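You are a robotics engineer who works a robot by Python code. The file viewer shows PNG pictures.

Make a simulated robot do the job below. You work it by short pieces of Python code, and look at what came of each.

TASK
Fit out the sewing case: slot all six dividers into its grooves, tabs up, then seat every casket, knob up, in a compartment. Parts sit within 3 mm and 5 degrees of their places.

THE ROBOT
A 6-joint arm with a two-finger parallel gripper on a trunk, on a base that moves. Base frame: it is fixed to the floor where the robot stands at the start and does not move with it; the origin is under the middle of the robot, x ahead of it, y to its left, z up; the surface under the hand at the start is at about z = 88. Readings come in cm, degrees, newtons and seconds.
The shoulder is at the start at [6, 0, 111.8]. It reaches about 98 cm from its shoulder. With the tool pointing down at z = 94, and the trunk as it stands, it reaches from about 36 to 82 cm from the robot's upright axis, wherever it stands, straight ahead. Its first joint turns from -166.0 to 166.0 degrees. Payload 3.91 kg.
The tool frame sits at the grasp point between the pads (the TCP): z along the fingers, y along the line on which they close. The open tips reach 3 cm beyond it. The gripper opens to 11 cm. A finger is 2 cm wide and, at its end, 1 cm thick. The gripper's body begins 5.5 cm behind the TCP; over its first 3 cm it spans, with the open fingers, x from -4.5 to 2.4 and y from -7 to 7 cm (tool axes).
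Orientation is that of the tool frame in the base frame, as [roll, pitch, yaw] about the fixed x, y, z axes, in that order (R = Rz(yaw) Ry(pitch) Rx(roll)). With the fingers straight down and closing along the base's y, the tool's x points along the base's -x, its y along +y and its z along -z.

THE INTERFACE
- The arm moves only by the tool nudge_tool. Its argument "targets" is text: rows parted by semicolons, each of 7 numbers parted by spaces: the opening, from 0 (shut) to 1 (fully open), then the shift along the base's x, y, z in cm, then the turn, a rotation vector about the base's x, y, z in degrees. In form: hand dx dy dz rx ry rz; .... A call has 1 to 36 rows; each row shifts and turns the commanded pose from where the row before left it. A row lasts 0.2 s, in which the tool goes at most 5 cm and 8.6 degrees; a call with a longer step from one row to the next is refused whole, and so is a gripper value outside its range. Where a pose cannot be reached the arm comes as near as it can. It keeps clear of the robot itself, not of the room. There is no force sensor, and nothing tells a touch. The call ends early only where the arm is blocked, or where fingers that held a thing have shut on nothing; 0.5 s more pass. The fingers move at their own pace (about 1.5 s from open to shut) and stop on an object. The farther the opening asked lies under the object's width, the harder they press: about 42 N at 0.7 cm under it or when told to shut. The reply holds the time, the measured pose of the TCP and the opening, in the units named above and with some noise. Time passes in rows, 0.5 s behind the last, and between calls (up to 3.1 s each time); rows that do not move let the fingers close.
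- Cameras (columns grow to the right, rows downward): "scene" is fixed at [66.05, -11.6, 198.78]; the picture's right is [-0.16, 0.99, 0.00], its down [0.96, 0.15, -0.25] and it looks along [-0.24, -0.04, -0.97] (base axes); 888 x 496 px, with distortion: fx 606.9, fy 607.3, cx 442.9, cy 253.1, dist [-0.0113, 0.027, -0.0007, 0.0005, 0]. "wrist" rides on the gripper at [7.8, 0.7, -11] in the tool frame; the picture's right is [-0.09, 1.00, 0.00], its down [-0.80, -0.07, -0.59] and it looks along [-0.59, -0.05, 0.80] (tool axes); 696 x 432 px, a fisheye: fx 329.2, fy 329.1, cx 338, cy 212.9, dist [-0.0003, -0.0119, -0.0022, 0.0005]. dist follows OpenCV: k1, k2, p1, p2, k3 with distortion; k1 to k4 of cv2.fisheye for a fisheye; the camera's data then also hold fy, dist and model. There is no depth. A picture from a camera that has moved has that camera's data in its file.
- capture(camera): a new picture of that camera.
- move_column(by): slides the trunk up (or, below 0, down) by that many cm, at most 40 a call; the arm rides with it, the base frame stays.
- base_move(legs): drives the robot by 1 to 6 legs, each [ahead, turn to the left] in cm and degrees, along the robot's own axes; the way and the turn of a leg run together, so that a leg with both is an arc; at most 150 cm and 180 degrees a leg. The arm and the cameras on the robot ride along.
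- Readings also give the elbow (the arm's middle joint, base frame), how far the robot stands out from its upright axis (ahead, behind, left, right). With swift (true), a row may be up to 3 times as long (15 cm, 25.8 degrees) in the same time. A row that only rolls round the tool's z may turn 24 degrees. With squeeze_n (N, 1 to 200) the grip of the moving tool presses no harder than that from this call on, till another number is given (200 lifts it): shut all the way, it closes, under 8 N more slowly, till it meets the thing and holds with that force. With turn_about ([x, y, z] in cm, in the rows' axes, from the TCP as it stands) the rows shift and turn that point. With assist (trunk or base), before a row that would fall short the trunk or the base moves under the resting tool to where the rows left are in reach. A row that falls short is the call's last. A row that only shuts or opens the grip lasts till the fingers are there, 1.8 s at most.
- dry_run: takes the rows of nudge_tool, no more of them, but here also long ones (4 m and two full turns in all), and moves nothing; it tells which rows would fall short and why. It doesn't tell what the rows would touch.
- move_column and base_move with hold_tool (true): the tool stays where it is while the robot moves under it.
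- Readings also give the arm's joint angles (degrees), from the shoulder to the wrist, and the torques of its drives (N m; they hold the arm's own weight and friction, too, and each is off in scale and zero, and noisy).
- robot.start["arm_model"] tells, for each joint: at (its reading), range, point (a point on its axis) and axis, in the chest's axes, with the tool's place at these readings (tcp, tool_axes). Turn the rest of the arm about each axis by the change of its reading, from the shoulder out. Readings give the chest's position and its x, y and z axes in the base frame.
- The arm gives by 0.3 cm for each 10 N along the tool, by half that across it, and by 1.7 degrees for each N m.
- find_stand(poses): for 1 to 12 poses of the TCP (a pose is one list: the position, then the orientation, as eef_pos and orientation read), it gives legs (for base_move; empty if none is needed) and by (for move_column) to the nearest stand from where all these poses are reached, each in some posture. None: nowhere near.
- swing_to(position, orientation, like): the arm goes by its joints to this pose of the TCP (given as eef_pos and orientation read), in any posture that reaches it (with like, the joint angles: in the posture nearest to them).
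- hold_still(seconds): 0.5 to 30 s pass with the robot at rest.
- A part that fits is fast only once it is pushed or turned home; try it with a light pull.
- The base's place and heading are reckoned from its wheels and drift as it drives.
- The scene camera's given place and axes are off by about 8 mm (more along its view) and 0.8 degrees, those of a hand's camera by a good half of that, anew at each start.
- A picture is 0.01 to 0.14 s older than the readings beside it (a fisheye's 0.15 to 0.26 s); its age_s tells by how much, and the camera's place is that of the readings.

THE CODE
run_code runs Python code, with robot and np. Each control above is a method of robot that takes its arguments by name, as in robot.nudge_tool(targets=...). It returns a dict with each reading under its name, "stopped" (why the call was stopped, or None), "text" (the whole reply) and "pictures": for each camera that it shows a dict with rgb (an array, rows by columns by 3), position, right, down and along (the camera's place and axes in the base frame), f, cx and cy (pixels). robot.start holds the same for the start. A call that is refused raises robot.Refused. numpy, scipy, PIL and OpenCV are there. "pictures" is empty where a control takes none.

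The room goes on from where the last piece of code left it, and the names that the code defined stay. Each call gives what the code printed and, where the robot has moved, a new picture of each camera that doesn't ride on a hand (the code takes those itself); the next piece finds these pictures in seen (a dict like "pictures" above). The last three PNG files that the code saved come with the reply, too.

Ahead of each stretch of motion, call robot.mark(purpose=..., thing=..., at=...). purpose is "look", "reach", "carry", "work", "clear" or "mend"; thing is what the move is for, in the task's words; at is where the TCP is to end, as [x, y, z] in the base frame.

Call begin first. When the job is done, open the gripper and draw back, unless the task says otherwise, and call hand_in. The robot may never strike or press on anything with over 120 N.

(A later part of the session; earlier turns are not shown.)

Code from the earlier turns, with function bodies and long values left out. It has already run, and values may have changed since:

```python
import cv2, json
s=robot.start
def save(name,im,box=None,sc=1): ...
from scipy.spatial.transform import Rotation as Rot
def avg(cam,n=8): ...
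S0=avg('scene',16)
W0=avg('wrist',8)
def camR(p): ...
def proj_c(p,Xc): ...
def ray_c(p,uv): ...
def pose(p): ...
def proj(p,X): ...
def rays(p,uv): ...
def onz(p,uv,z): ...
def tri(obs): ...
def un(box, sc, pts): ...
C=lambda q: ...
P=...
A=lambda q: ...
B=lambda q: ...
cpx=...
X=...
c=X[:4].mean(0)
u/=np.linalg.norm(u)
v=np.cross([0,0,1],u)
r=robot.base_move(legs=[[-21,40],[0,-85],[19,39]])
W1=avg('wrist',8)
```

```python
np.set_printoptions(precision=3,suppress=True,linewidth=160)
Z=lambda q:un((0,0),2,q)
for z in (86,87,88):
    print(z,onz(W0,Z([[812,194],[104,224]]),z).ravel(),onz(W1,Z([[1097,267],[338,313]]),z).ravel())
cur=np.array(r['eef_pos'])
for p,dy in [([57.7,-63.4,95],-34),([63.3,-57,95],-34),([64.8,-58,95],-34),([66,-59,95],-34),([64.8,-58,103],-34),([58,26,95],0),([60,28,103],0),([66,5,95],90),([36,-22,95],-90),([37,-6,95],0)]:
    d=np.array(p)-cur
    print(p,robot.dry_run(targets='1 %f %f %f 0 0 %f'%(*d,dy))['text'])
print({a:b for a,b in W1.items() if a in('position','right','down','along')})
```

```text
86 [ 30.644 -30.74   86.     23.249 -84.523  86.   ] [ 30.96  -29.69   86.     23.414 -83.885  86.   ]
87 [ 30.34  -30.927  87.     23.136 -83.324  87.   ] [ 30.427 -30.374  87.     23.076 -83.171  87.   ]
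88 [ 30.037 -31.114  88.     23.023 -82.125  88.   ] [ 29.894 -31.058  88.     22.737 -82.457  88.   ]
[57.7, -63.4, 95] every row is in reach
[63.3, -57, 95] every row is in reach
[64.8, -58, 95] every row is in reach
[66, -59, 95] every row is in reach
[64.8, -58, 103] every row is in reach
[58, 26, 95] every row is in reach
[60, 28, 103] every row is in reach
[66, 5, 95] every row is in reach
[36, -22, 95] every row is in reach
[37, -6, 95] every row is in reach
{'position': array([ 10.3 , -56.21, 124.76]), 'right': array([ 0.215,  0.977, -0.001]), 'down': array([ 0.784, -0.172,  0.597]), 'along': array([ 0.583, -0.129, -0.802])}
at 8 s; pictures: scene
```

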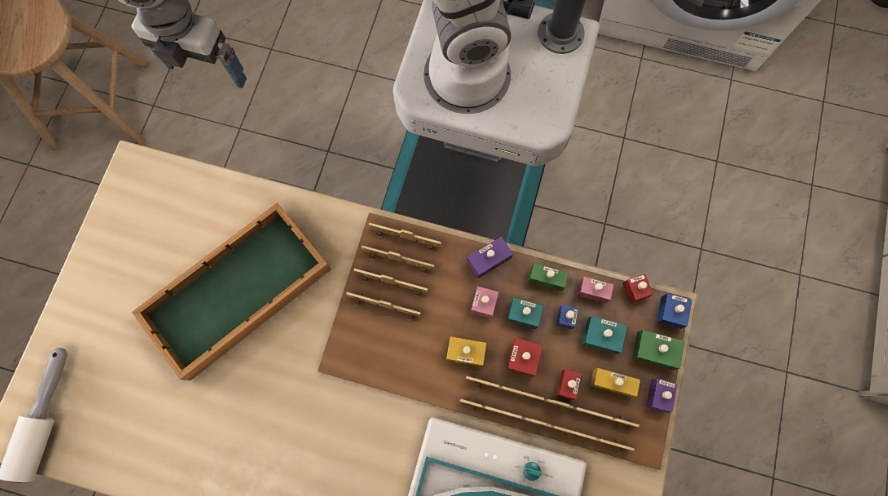

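```python
D0=np.diag([-1.,1,-1])
def Rz(a): return Rot.from_euler('z',a,degrees=True).as_matrix()
def Rt(psi): return Rz(psi)@D0
def rv(R): return Rot.from_matrix(R).as_rotvec(degrees=True)
def Rv(v): return Rot.from_rotvec(np.array(v,float),degrees=True).as_matrix()
am=s['arm_model']
R00=np.array(am['tool_axes']).T; U_,_,V_=np.linalg.svd(R00); R00=U_@V_
Rtc=R00.T@camR(W0); ttc=np.array([7.83,0.73,-11.0])
def tool_of(p):
    R=camR(p)@Rtc.T; return R,np.array(p['position'])-R@ttc
def psi_of(R): return np.degrees(np.arctan2(-R[1,0],-R[0,0]))
def desc(R,t):
    ps=psi_of(R); return 'p %s psi %.2f tilt %s'%(np.round(t,2),ps,np.round(rv(R@Rt(ps).T)[:2],2))
def read_pose(r): return Rot.from_euler('xyz',r['orientation'],degrees=True).as_matrix(),np.array(r['eef_pos'])
print(desc(*tool_of(W1)),'|',desc(*read_pose(r)))
R_,t_=tool_of(W1)
# commanded state: x y z psi tiltx tilty opening(cm)
cmd=np.r_[t_,psi_of(R_),0,0,11.0]
def Rq(q): return Rv([q[4],q[5],0])@Rt(q[3])
LOG=[]
def plan(wps,smooth=1):
    # wps: list of (state7, cm per row)
    Q=[cmd.copy()]
    for q,v in wps:
        q=np.array(q,float); a=Q[-1]
        n=int(np.ceil(max(np.linalg.norm(q[:3]-a[:3])/v,np.linalg.norm(q[3:6]-a[3:6])/8.3,1e-6)))
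        Q+= [a+(q-a)*(i+1)/n for i in range(n)]
    Q=np.array(Q)
    for i in range(smooth):
        Q=np.r_[Q[:1],Q[:1],Q,Q[-1:],Q[-1:]]; Q=(Q[:-2]+Q[1:-1]+Q[2:])/3
    return Q
def rows_of(Q):
    return '; '.join('%.4f %.4f %.4f %.4f %.4f %.4f %.4f'%(np.clip(b[6]/11,0,1),*(b[:3]-a[:3]),*rv(Rq(b)@Rq(a).T)) for a,b in zip(Q[:-1],Q[1:]))
def run(Q,**kw):
    global cmd,last
    r=robot.nudge_tool(targets=rows_of(Q),**kw); last=r
    cmd=Q[-1].copy(); LOG.append((cmd.copy(),{k:v for k,v in r.items() if k!='pictures'}))
    print('t',r['time'],'rows',len(Q)-1,'cmd',np.round(cmd,2),'\n   read',desc(*read_pose(r)),'w',r['width'],'tq',r['joint torques'],'stopped:',r['stopped'])
    return r
def go(wps,smooth=1,**kw): return run(plan(wps,smooth),**kw)
V={}
def look(name,n=8):
    p=avg('wrist',n); p['cmd']=cmd.copy(); p['read']={k:v for k,v in last.items() if k!='pictures'}; V[name]=p
    print('   cam ',desc(*tool_of(p)),'spread',np.ptp(p['position_all'],axis=0)); return p
last=r; W1['cmd']=cmd.copy(); W1['read']={k:v for k,v in r.items() if k!='pictures'}; V['w1']=W1
robot.mark(purpose='reach',thing='long divider',at=[62,8,97])
r=go([([44.5,-47,116,-41,0,0,11],4.8)])
print(r['text']); print(r['pictures'].keys())
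p=look('w2'); save('a.png',p['rgb'],None,2); save('b.png',p['rgb'],(230,0,460,260),5)
```

```text
p [ 18.01 -57.95 113.79] psi -7.34 tilt [-0.1  -0.17] | p [ 18.03 -57.91 113.79] psi -7.30 tilt [-0.03 -0.2 ]
t 10.3 rows 8 cmd [ 44.5 -47.  116.  -41.    0.    0.   11. ] 
   read p [ 44.44 -46.89 115.95] psi -41.00 tilt [-0.26 -0.3 ] w 10.99 tq [0.31, -18.33, -0.16, -9.25, 0.07, -0.13, -0.08] stopped: None
time: 10.3
eef_pos: [44.44, -46.89, 115.95]
orientation: [180.0, 0.4, 139.0]
width: 10.99
joint angles: [28.1, 18.5, 0.0, 96.3, -0.1, 64.9, 5.4]
joint torques: [0.31, -18.33, -0.16, -9.25, 0.07, -0.13, -0.08]
elbow: [15.84, -26.27, 148.6]
joints allow a turn about the tool's z of: [160.0, -170.0]
trunk travel left (down, up): [-54.3, 6.7]
robot x, y, heading: [-3.75, -15.69, -7.3]
stands out: [56.8, 26.0, 26.3, 30.7]
chest position: [-3.56, -16.18, 111.8]
chest axes: [[0.9916, -0.1296, -0.0001], [0.1296, 0.9916, -0.0001], [0.0001, 0.0001, 1.0]]
dict_keys([])
   cam  p [ 44.46 -46.85 116.06] psi -40.89 tilt [-0.35 -0.3 ] spread [0. 0. 0.]
at 10 s; pictures: scene, a.png, b.png
```

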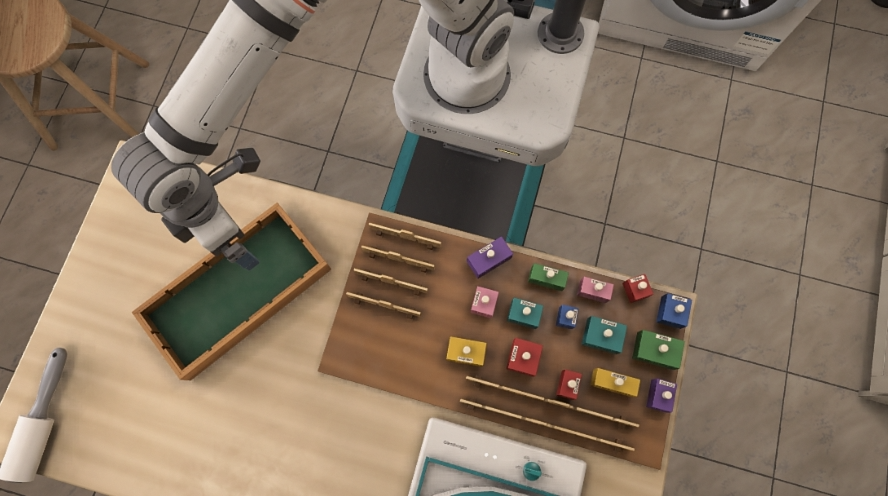

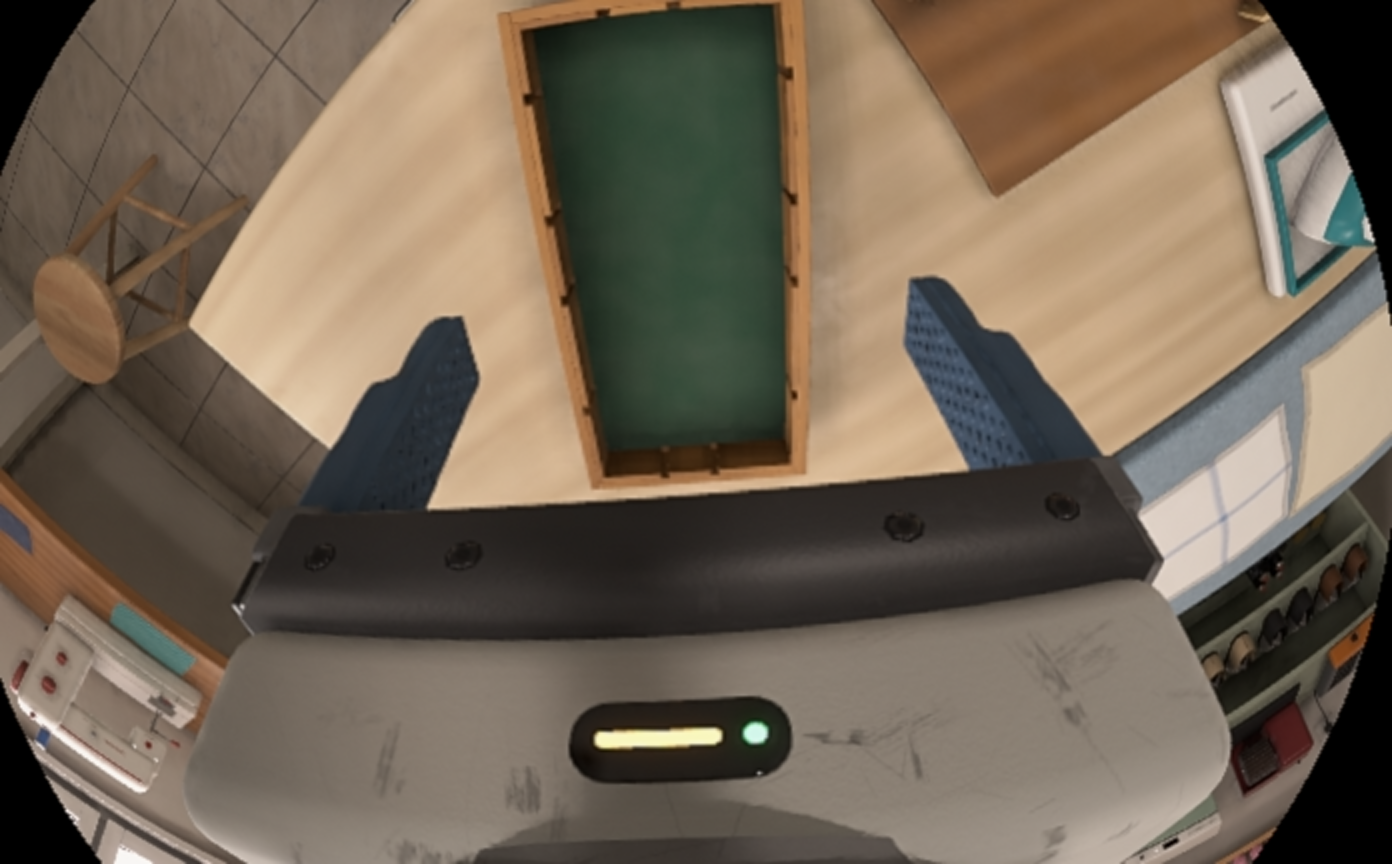

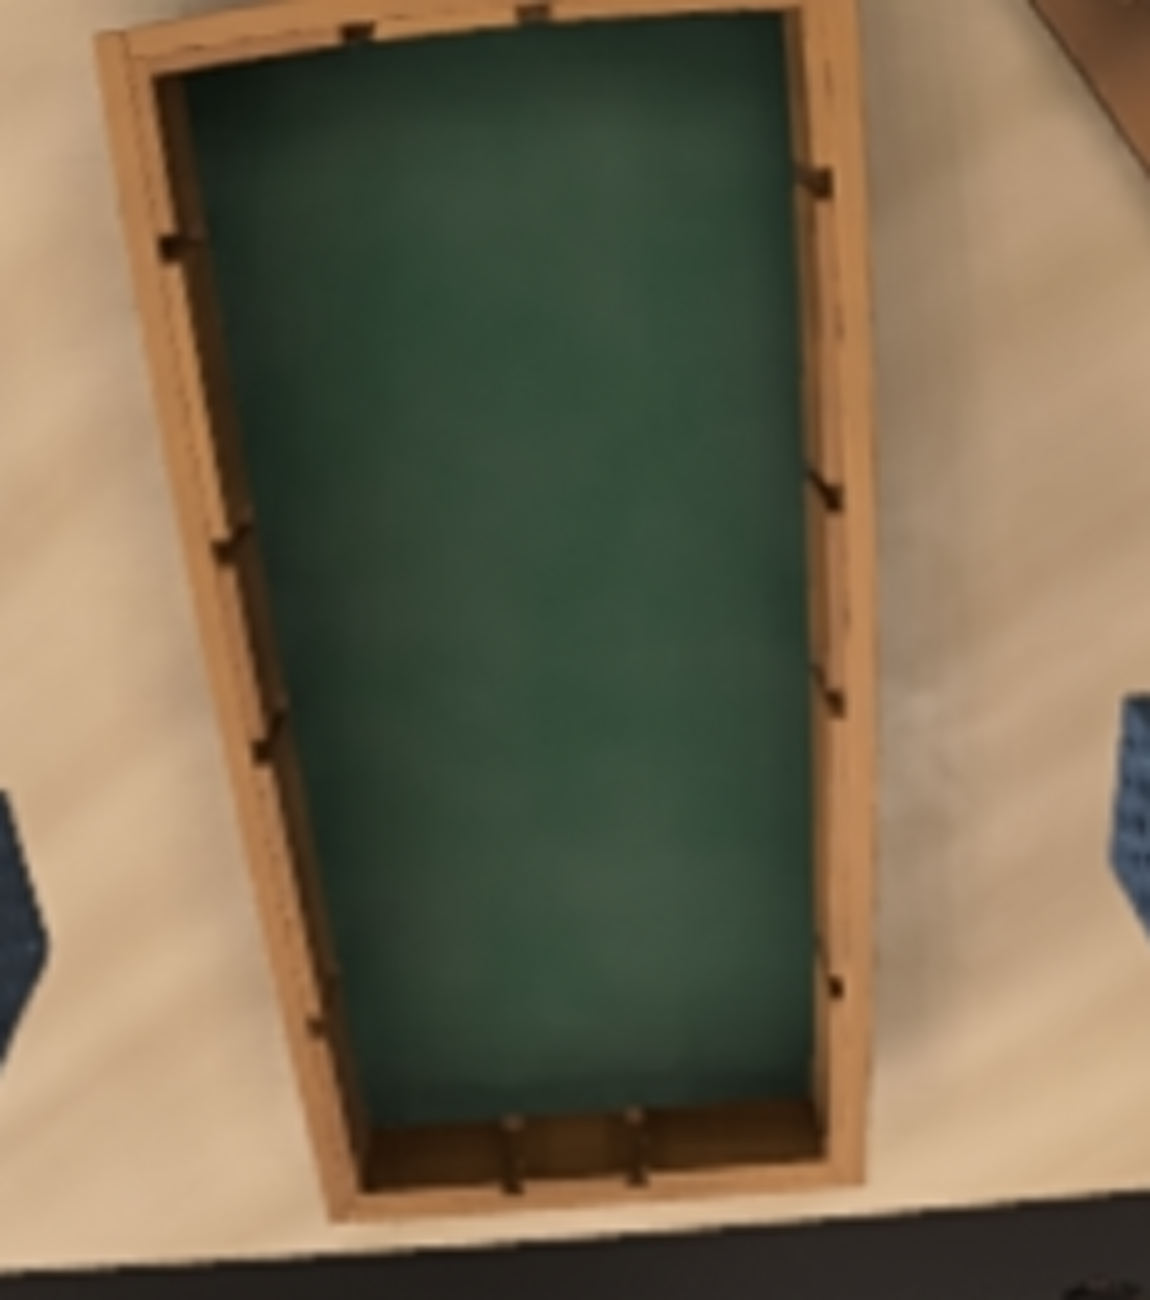

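```python
r=go([([53,-18,112,-70,0,0,11],4.8)])
p=look('w3'); save('a.png',p['rgb'],None,2); print(r['joint angles'],r['chest position'])
r=go([([61.5,9,108,-96.4,0,0,7],4.8)])
p=look('w4'); save('b.png',p['rgb'],None,2); print(r['joint angles'],r['chest position'])
```

```text
t 12.6 rows 9 cmd [ 53. -18. 112. -70.   0.   0.  11.] 
   read p [ 52.78 -17.93 112.15] psi -70.00 tilt [-0.44  0.05] w 10.99 tq [0.92, -18.15, -0.68, -8.47, 0.12, -0.09, -0.08] stopped: None
   cam  p [ 52.84 -17.78 112.15] psi -69.98 tilt [-0.41  0.13] spread [0. 0. 0.]
[-6.5, 19.1, 0.0, 101.7, -0.6, 59.2, 69.3] [-3.56, -16.19, 111.8]
t 15.0 rows 8 cmd [ 61.5   9.  108.  -96.4   0.    0.    7. ] 
   read p [ 61.49   9.18 107.81] psi -96.60 tilt [-0.39  0.15] w 6.93 tq [0.53, -25.2, -0.21, -8.93, 0.01, 0.02, -0.09] stopped: None
   cam  p [ 61.62   9.35 107.97] psi -96.51 tilt [-0.44  0.19] spread [0. 0. 0.]
[-31.4, 41.1, 0.0, 72.0, -0.3, 67.2, 120.6] [-3.55, -16.19, 111.8]
at 15 s; pictures: scene, a.png, b.png
```

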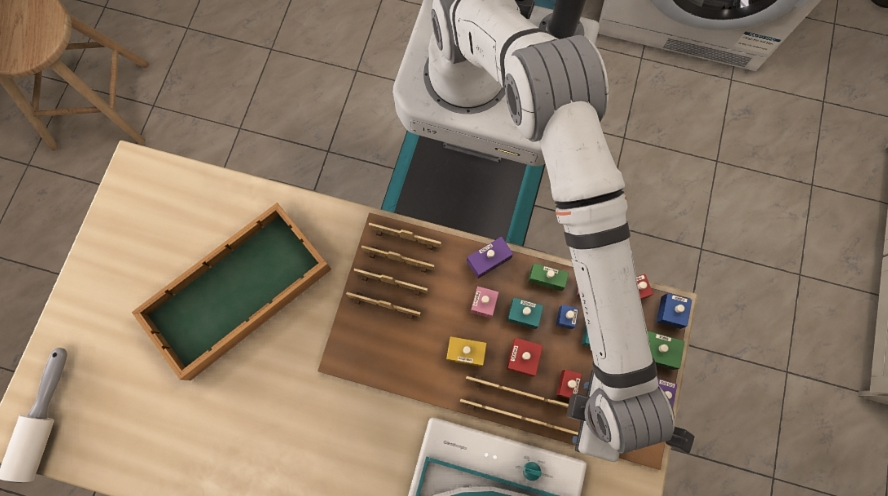

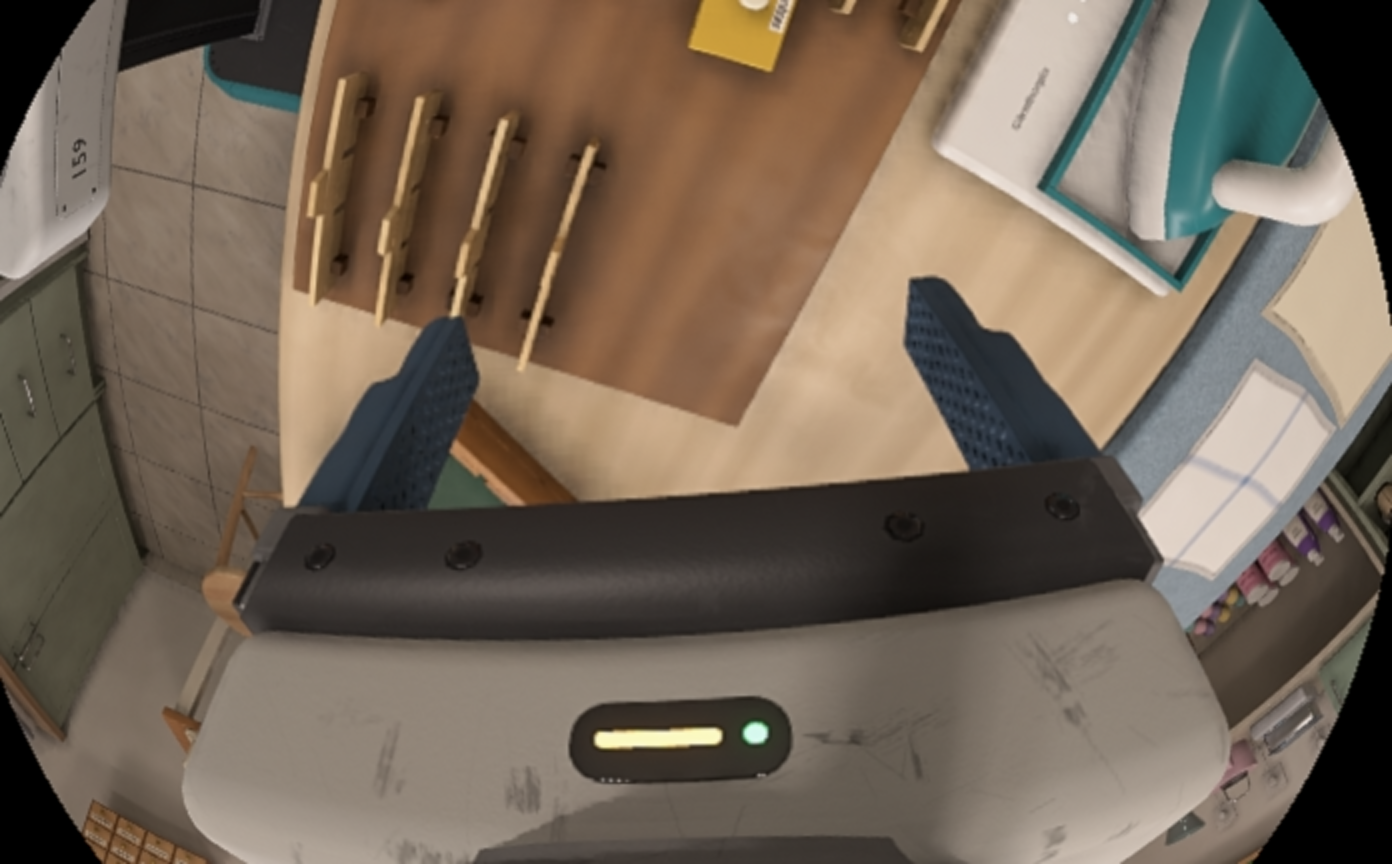

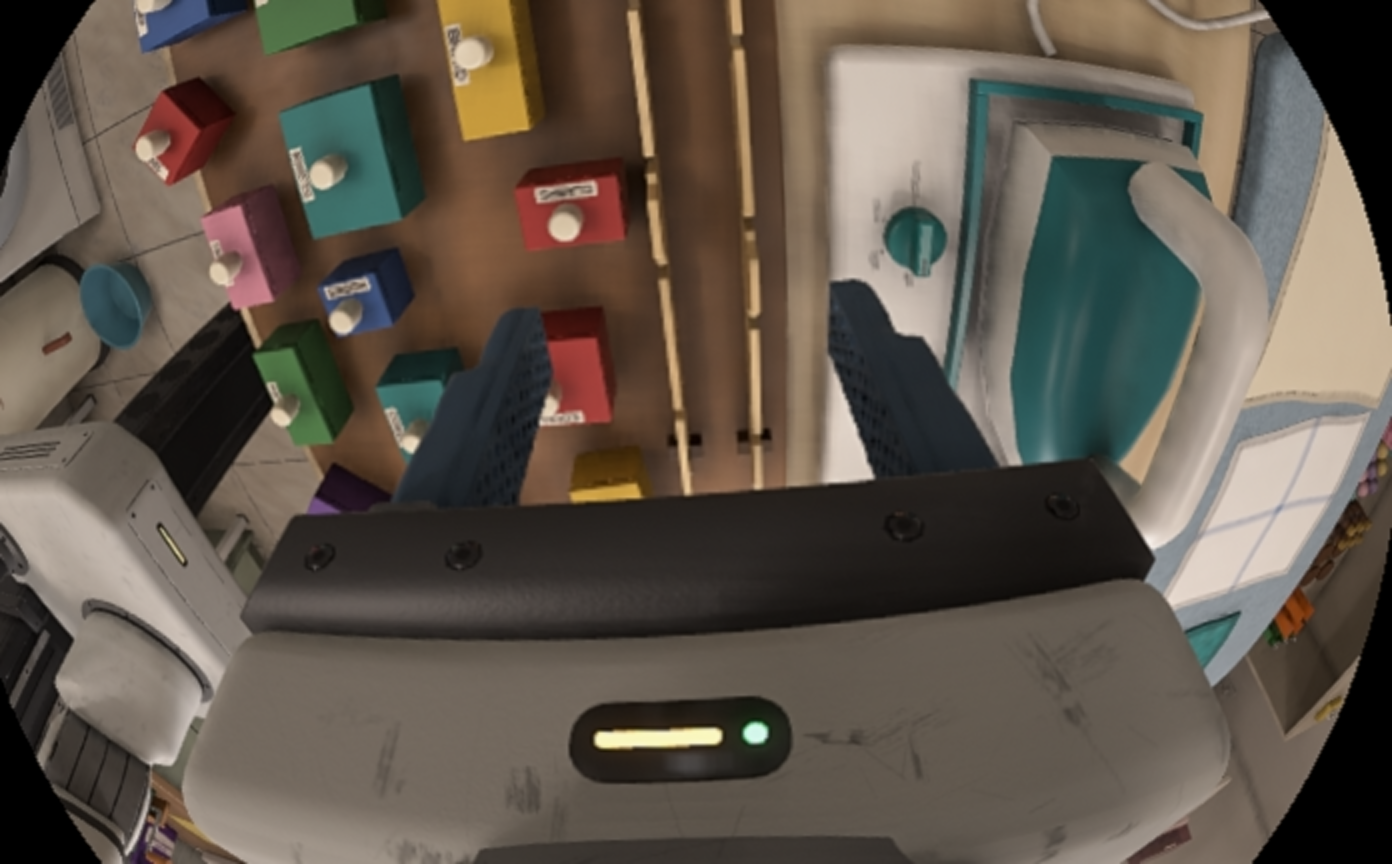

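```python
def Rq(q): return Rz(q[3])@Rv([q[4],q[5],0])@D0
p=look('w4b')
def shift(a,b,box):
    g=lambda p:cv2.cvtColor(p['rgb'],cv2.COLOR_RGB2GRAY)[box[1]:box[3],box[0]:box[2]].copy()
    M=np.eye(2,3,dtype=np.float32)
    c,M=cv2.findTransformECC(g(a),g(b),M,cv2.MOTION_TRANSLATION,(3,100,1e-6),None,1); return M[:,2],c
print(shift(V['w4'],V['w4b'],(220,10,400,140)))
print(proj(V['w4'],[62,8,91]),proj(V['w4b'],[62,8,91]))
save('a.png',p['rgb'],(50,0,270,260),5); save('b.png',p['rgb'],(210,0,430,260),5)
save('c.png',V['w3']['rgb'],(130,0,480,230),4)
```

```text
cam  p [ 61.62   9.35 107.97] psi -96.51 tilt [-0.44  0.19] spread [0. 0. 0.]
(array([ 0.001, -0.   ], dtype=float32), 0.999956838666178)
[[345.056 105.639]] [[345.056 105.639]]
at 15 s; pictures: a.png, b.png, c.png
```

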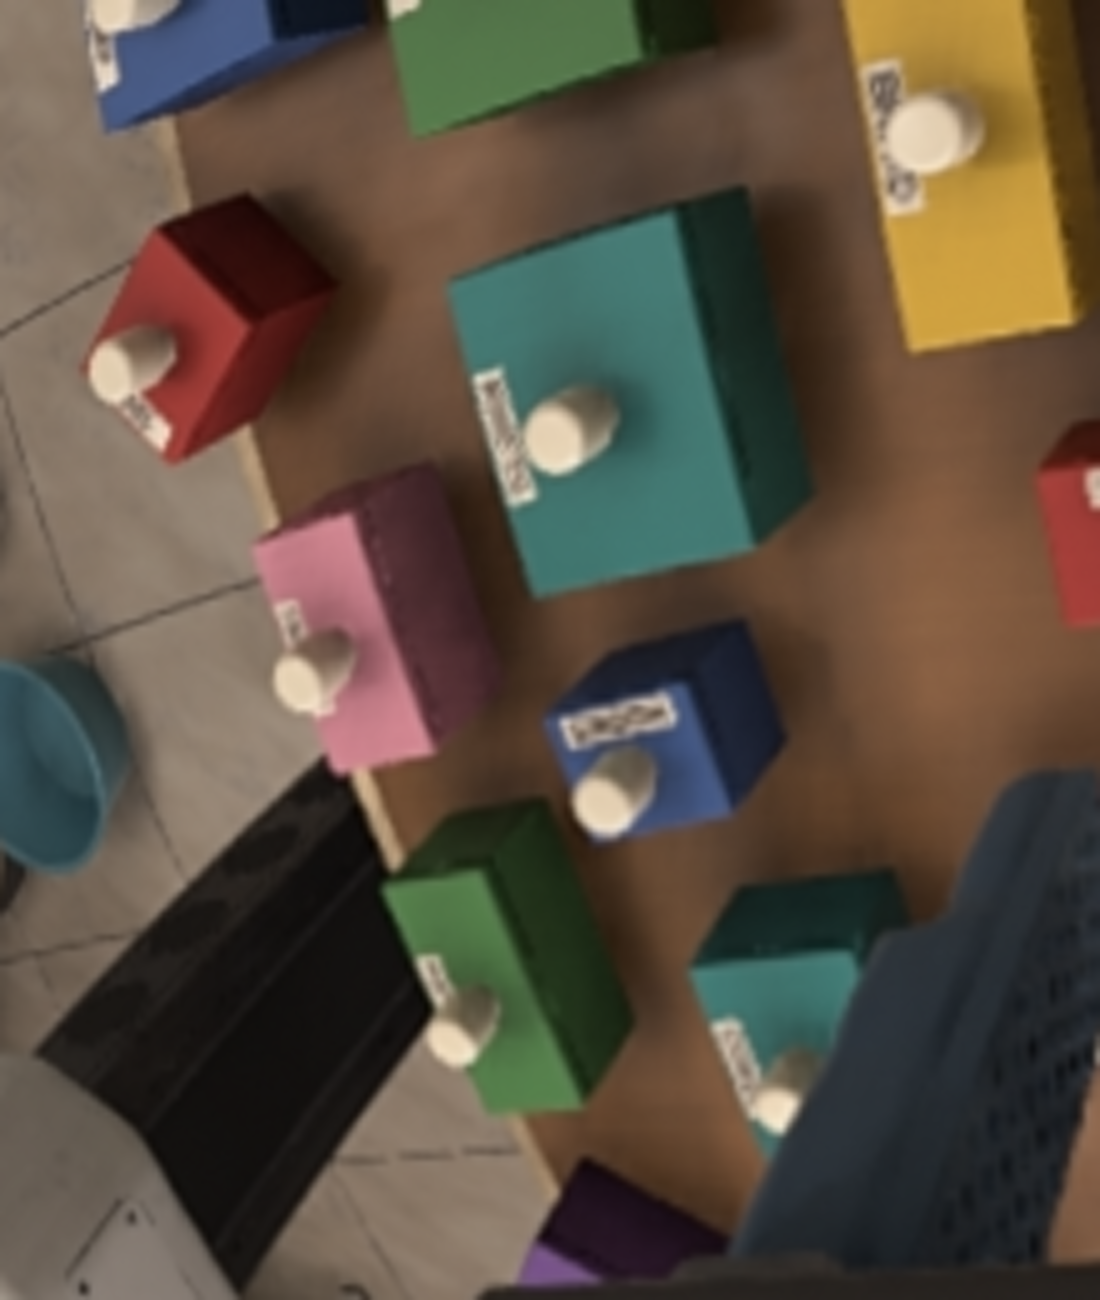

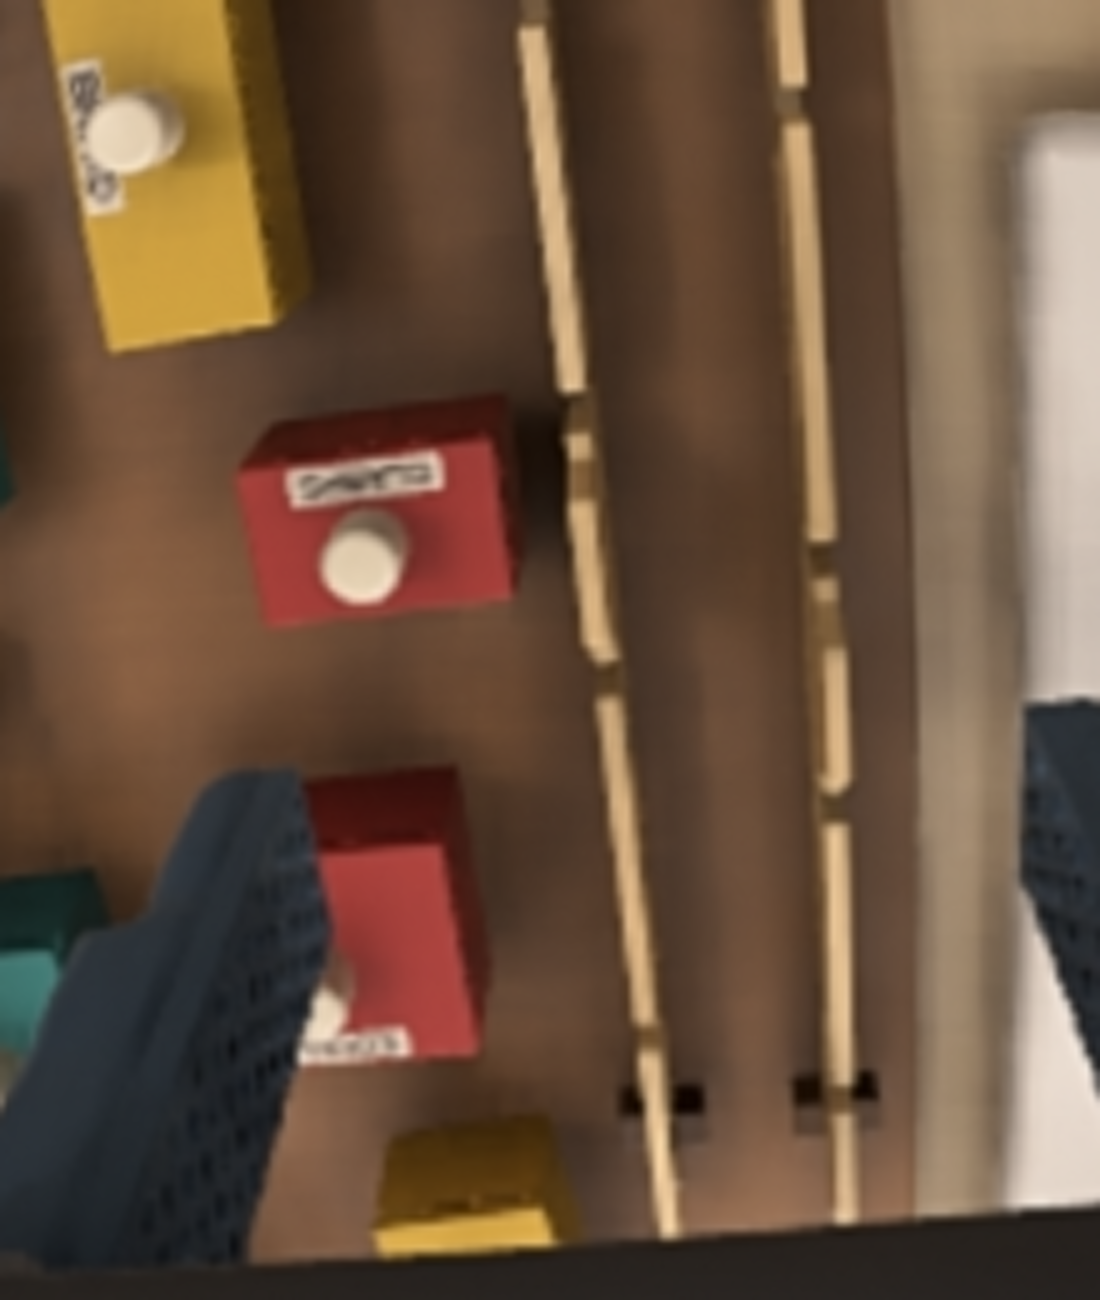

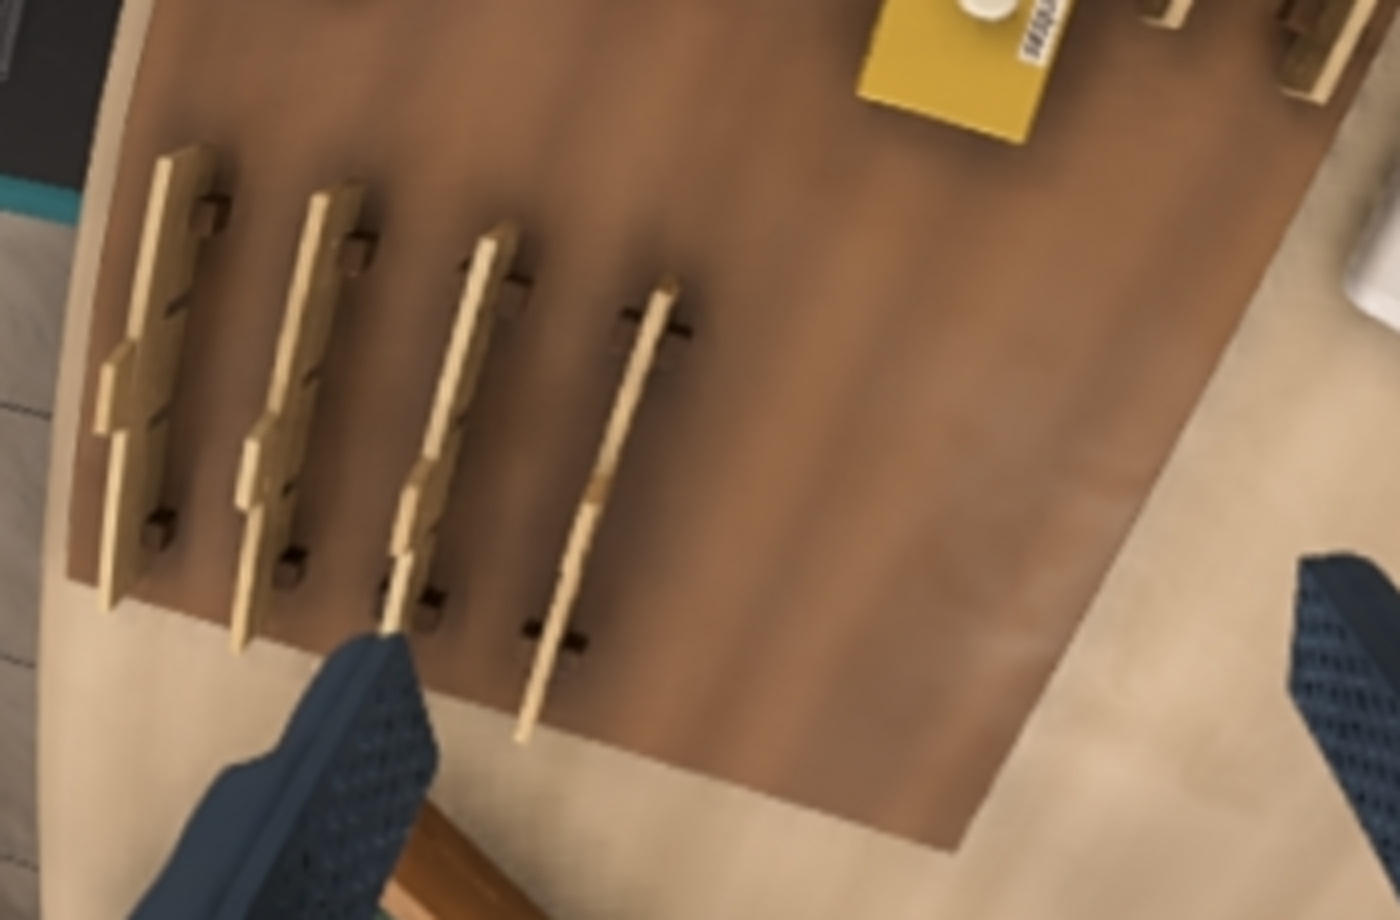

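```python
V.pop('w4b',None)
W0['cmd']=None; V['w0']=W0; V['s0']=S0
for k,p in V.items(): p['name']=k
PR={};PRI={}
def par(n,v,sd,mean=None):
    v=np.atleast_1d(np.array(v,float)); PR[n]=v.copy(); PRI[n]=(v.copy() if mean is None else np.array(mean,float),np.ones(len(v))*np.array(sd,float))
par('he',np.zeros(6),[.4,.4,.5,.5,.5,.5]); par('sc',np.zeros(6),[1,1,1.5,1,1,1])
SDV=[.04,.04,.04,.05,.05,.05]
for k in V:
    if k[0]=='w': par('v_'+k,np.zeros(6),[.6,.6,.05,.06,.06,.6] if k=='w0' else SDV)
def toolpose(p,P=None):
    P=P or PR
    if '_tool' not in p: p['_tool']=tool_of(p)
    R,t=p['_tool']; d=P.get('v_'+p.get('name',''),np.zeros(6))
    return Rv(d[3:])@R,t+d[:3]
def pose(p,P=None):
    P=P or PR
    if p['model']=='fisheye':
        R,t=toolpose(p,P); h=P['he']
        return R@Rv(h[3:])@Rtc,t+R@(ttc+h[:3])
    d=P['sc']; return Rv(d[3:])@camR(p),np.array(p['position'])+d[:3]
def projP(p,X,P):
    R,t=pose(p,P); return proj_c(p,(np.atleast_2d(X)-t)@R)
def camkeys(p): return ['he','v_'+p['name']] if p['model']=='fisheye' else ['sc']
def solve(blocks,free=None,it=6,hub=1.0,verbose=True):
    keys=[]
    for ks,f in blocks:
        for k in ks:
            if k not in keys and (free is None or k in free): keys.append(k)
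    off={};n=0
    for k in keys: off[k]=n; n+=len(PR[k])
    for i in range(it):
        H=np.zeros((n,n));g=np.zeros(n);allr=[]
        for ks,f in blocks:
            ks=[k for k in dict.fromkeys(ks) if k in off]
            if not ks: continue
            r0=f(PR); allr.append(r0); idx=[];J=[]
            for k in ks:
                for j in range(len(PR[k])):
                    if PRI[k][1][j]<1e-5: continue
                    PR[k][j]+=1e-4; J.append((f(PR)-r0)/1e-4); PR[k][j]-=1e-4; idx.append(off[k]+j)
            if not idx: continue
            J=np.array(J).T; w=1/(1+(r0/hub)**2)
            H[np.ix_(idx,idx)]+=J.T@(J*w[:,None]); g[idx]+=J.T@(w*r0)
        for k in keys:
            m,sd=PRI[k]; sl=np.arange(off[k],off[k]+len(m)); sd=np.maximum(sd,1e-6)
            H[sl,sl]+=1/sd**2; g[sl]+=(PR[k]-m)/sd**2
        dx=-np.linalg.solve(H,g)
        for k in keys: PR[k]+=dx[off[k]:off[k]+len(PR[k])]
        if np.abs(dx).max()<2e-3: break
    Cv=np.sqrt(np.diag(np.linalg.inv(H))); allr=np.concatenate(allr)
    if verbose: print('n',len(allr),'med|r|',round(np.median(np.abs(allr)),3),'step',round(np.abs(dx).max(),4))
    return {k:Cv[off[k]:off[k]+len(PR[k])] for k in keys}
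a4=lambda q:un((50,0),5,q); b4=lambda q:un((210,0),5,q); c3=lambda q:un((130,0),4,q); b2=lambda q:un((230,0),5,q)
sa=lambda q:un((335,210),9,q); c0=lambda q:un((390,100),8,q); sk=lambda q:un((120,190),5,q); sb=lambda q:un((450,365),7,q); d0=lambda q:un((520,180),7,q)
sm=lambda q:un((310,200),3.5,q)
pts={
'matA':{'s0':sa([308,22]),'w0':Z([812,194]),'w1':Z([1097,267]),'w3':c3([68,578])},
'matB':{'s0':sm([28,598]),'w2':Z([997,196]),'w3':c3([957,854])},
'tabA':{'s0':np.array([120,141.]),'w0':Z([104,224]),'w1':Z([338,313])},
'cA':{'s0':sk([787,63]),'w0':Z([524,280]),'w2':b2([95,35])},
'cB':{'s0':sk([1035,366]),'w0':Z([742,410])},
'cAi':{'s0':sk([780,102]),'w0':Z([531,306]),'w2':b2([153,77]),'w1':Z([901,385])},
'cBi':{'s0':sk([992,364]),'w2':b2([800,10])},
'cC':{'s0':sk([302,945]),'w2':b2([865,1184])},
'cD':{'s0':sk([60,612]),'w2':b2([329,1222])},
'cCi':{'s0':sk([308,901]),'w2':b2([826,1159])},
'cDi':{'s0':sk([103,614]),'w2':b2([361,1192])},
'd1L':{'s0':sa([305,125]),'w0':c0([232,255]),'w3':c3([106,611])},
'd1R':{'s0':sa([955,297]),'w0':c0([1080,330]),'w3':c3([166,158])},
'd2L':{'s0':sa([238,330]),'w0':c0([195,540]),'w3':c3([238,652])},
'd2R':{'s0':sa([892,503]),'w0':c0([1005,583]),'w3':c3([321,195])},
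'd4L':{'s0':sa([100,747]),'w0':c0([108,1017]),'w3':c3([520,742])},
'd4R':{'s0':sa([770,930]),'w3':c3([665,291])},
't1L':{'s0':sa([600,185]),'w0':c0([685,327]),'w3':c3([102,434])},
't1R':{'s0':sa([695,208]),'w0':c0([815,337]),'w3':c3([108,364])},
'yM0':{'s0':cpx['yellowM'][0][0],'w3':c3([857,95])},
'yM3':{'s0':cpx['yellowM'][0][3],'w3':c3([1024,145])},
'kredM':{'s0':cpx['redM'][1],'w4':b4([361,566]),'w0':d0([660,525])},
'kyL':{'s0':cpx['yellowL'][1],'w4':b4([125,135]),'w0':d0([851,445])},
'ktL':{'s0':cpx['tealL'][1],'w4':a4([555,440]),'w0':d0([913,222])},
'kbS':{'s0':cpx['blueS'][1],'w4':a4([602,808]),'w0':d0([795,168])},
'kpS':{'s0':cpx['pinkS'][1],'w4':a4([298,685])},
'krS':{'s0':cpx['redS'][1],'w4':a4([111,372])},
'kgS':{'s0':cpx['greenS'][1],'w4':a4([452,1043])},
'kpM':{'s0':cpx['pinkM'][1],'w0':d0([365,202])},
'krL':{'s0':cpx['redL'][1],'w0':d0([502,470])},
'nL1':{'s0':sb([873,300]),'w4':b4([575,412])},
'nL1b':{'s0':sb([355,153]),'w4':b4([649,1036])},
'nL2':{'s0':sb([1037,520]),'w4':b4([794,105])},
}
blocks=[]
for k,o in pts.items():
    par('p_'+k,tri([(V[v],uv) for v,uv in o.items()])[0],100)
    for v,uv in o.items():
        blocks.append((camkeys(V[v])+['p_'+k],lambda P,v=v,uv=uv,k=k:(projP(V[v],P['p_'+k],P)[0]-uv)/0.4))
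solve(blocks,it=5,hub=100); sd=solve(blocks,it=10,hub=2)
for k in sd: print(k,PR[k],sd[k], [np.round(projP(V[v],PR[k],PR)[0]-uv,1).tolist() for v,uv in pts[k[2:]].items()] if k[:2]=='p_' else '')
save('a.png',V['w3']['rgb'],(140,130,260,270),8); save('b.png',V['w3']['rgb'],(440,120,560,260),8)
```

```text
n 168 med|r| 0.163 step 0.0
n 168 med|r| 0.161 step 0.0017
sc [-1.269 -0.092 -0.487 -0.044  0.387  0.058] [0.466 0.375 0.52  0.163 0.252 0.141] 
p_matA [ 30.538 -31.449  88.226] [0.149 0.189 0.491] [[0.1, 0.0], [-0.3, -0.1], [-0.0, 0.5], [-0.3, -0.4]]
he [-0.425 -0.243 -0.067 -0.123 -0.057  0.346] [0.179 0.177 0.475 0.126 0.232 0.166] 
v_w0 [ 0.045 -0.035 -0.012 -0.004  0.004 -0.087] [0.13  0.103 0.043 0.058 0.059 0.092] 
v_w1 [ 0.006 -0.     0.006  0.005 -0.007 -0.021] [0.039 0.039 0.038 0.049 0.05  0.048] 
v_w3 [ 0.035 -0.035  0.012 -0.025 -0.017  0.011] [0.034 0.034 0.037 0.048 0.047 0.048] 
p_matB [ 61.284 -34.789  88.555] [0.113 0.136 0.497] [[0.1, 0.2], [-0.0, -0.0], [-0.2, 0.1]]
v_w2 [-0.024  0.013 -0.004  0.013  0.02   0.012] [0.037 0.037 0.039 0.049 0.048 0.049] 
p_tabA [ 23.352 -83.524  86.965] [0.166 0.184 0.531] [[0.1, -0.1], [0.2, 0.3], [-0.1, -0.1]]
p_cA [ 32.654 -47.788  92.341] [0.133 0.174 0.498] [[0.2, 0.2], [-0.0, 0.1], [-0.2, 0.0]]
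p_cB [ 42.456 -36.412  92.36 ] [0.137 0.156 0.499] [[-0.0, 0.0], [0.0, -0.0]]
p_cAi [ 34.227 -47.707  92.43 ] [0.128 0.161 0.493] [[0.0, 0.3], [-0.1, 0.1], [-0.1, -0.1], [0.1, -0.1]]
p_cBi [ 42.72  -37.897  92.678] [0.136 0.165 0.523] [[-0.1, 0.1], [-0.0, -0.1]]
p_cC [ 66.458 -56.926  92.663] [0.108 0.14  0.515] [[-0.0, -0.0], [0.0, -0.0]]
p_cD [ 56.635 -68.574  92.363] [0.111 0.189 0.533] [[-0.2, -0.1], [0.2, -0.1]]
p_cCi [ 64.991 -57.14   92.584] [0.108 0.142 0.515] [[0.0, 0.0], [-0.0, 0.0]]
p_cDi [ 56.488 -66.955  92.514] [0.11  0.184 0.53 ] [[-0.1, -0.1], [0.1, -0.0]]
p_d1L [ 33.703 -30.553  91.326] [0.149 0.181 0.49 ] [[0.0, 0.1], [0.1, -0.2], [0.1, 0.2]]
p_d1R [ 35.227 -16.834  91.54 ] [0.174 0.184 0.487] [[-0.2, -0.2], [-0.1, 0.1], [0.0, -0.1]]
p_d2L [ 38.197 -31.031  91.394] [0.142 0.169 0.491] [[0.2, -0.0], [0.0, -0.1], [0.1, 0.2]]
p_d2R [ 39.68  -17.369  91.566] [0.167 0.173 0.488] [[0.0, -0.1], [-0.0, 0.0], [0.0, -0.0]]
p_d4L [ 47.051 -32.144  91.396] [0.129 0.147 0.495] [[-0.0, -0.2], [0.3, -0.3], [0.3, 0.3]]
p_d4R [ 48.604 -18.343  91.397] [0.162 0.176 0.655] [[0.0, 0.1], [-0.1, 0.0]]
p_t1L [ 34.43  -24.216  92.789] [0.159 0.182 0.487] [[-0.2, 0.0], [0.2, -0.1], [0.1, 0.1]]
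p_t1R [ 34.611 -22.186  92.873] [0.163 0.183 0.486] [[0.1, -0.0], [0.1, -0.1], [0.1, 0.1]]
p_yM0 [ 51.834 -12.523  91.85 ] [0.163 0.154 0.732] [[0.0, 0.0], [-0.0, 0.0]]
p_yM3 [ 55.827 -12.607  91.838] [0.155 0.146 0.605] [[-0.0, -0.0], [0.0, -0.0]]
p_kredM [56.711  9.013 93.715] [0.189 0.146 0.496] [[-0.2, -0.0], [-0.1, -0.1], [-0.1, 0.1]]
v_w4 [-0.016  0.022 -0.005  0.01   0.005 -0.004] [0.038 0.039 0.039 0.05  0.049 0.049] 
p_kyL [55.111 16.882 93.786] [0.214 0.154 0.499] [[-0.1, 0.0], [-0.0, -0.0], [0.0, 0.0]]
p_ktL [47.209 14.271 93.859] [0.227 0.161 0.491] [[-0.0, -0.1], [-0.1, -0.1], [-0.2, 0.1]]
p_kbS [44.983  7.444 93.873] [0.213 0.162 0.489] [[0.0, -0.1], [0.0, -0.0], [-0.1, 0.1]]
p_kpS [39.333 11.911 93.883] [0.244 0.172 0.497] [[0.1, -0.0], [0.0, 0.0]]
p_krS [37.921 19.524 93.887] [0.267 0.18  0.499] [[-0.1, 0.0], [-0.0, -0.0]]
p_kgS [38.354  3.29  93.855] [0.224 0.175 0.499] [[0.1, -0.1], [0.1, 0.0]]
p_kpM [44.648 -7.43  93.831] [0.183 0.172 0.493] [[0.1, -0.0], [-0.1, 0.0]]
p_krL [53.281  0.834 93.822] [0.188 0.159 0.499] [[0.1, -0.0], [-0.1, 0.0]]
p_nL1 [60.497 10.289 91.858] [0.185 0.144 0.525] [[0.0, -0.0], [0.0, -0.0]]
p_nL1b [59.045 -2.605 91.685] [0.158 0.148 0.504] [[-0.1, 0.2], [-0.1, 0.0]]
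p_nL2 [64.989 14.711 91.862] [0.185 0.144 0.56 ] [[0.0, 0.0], [-0.0, 0.0]]
at 15 s; pictures: a.png, b.png
```

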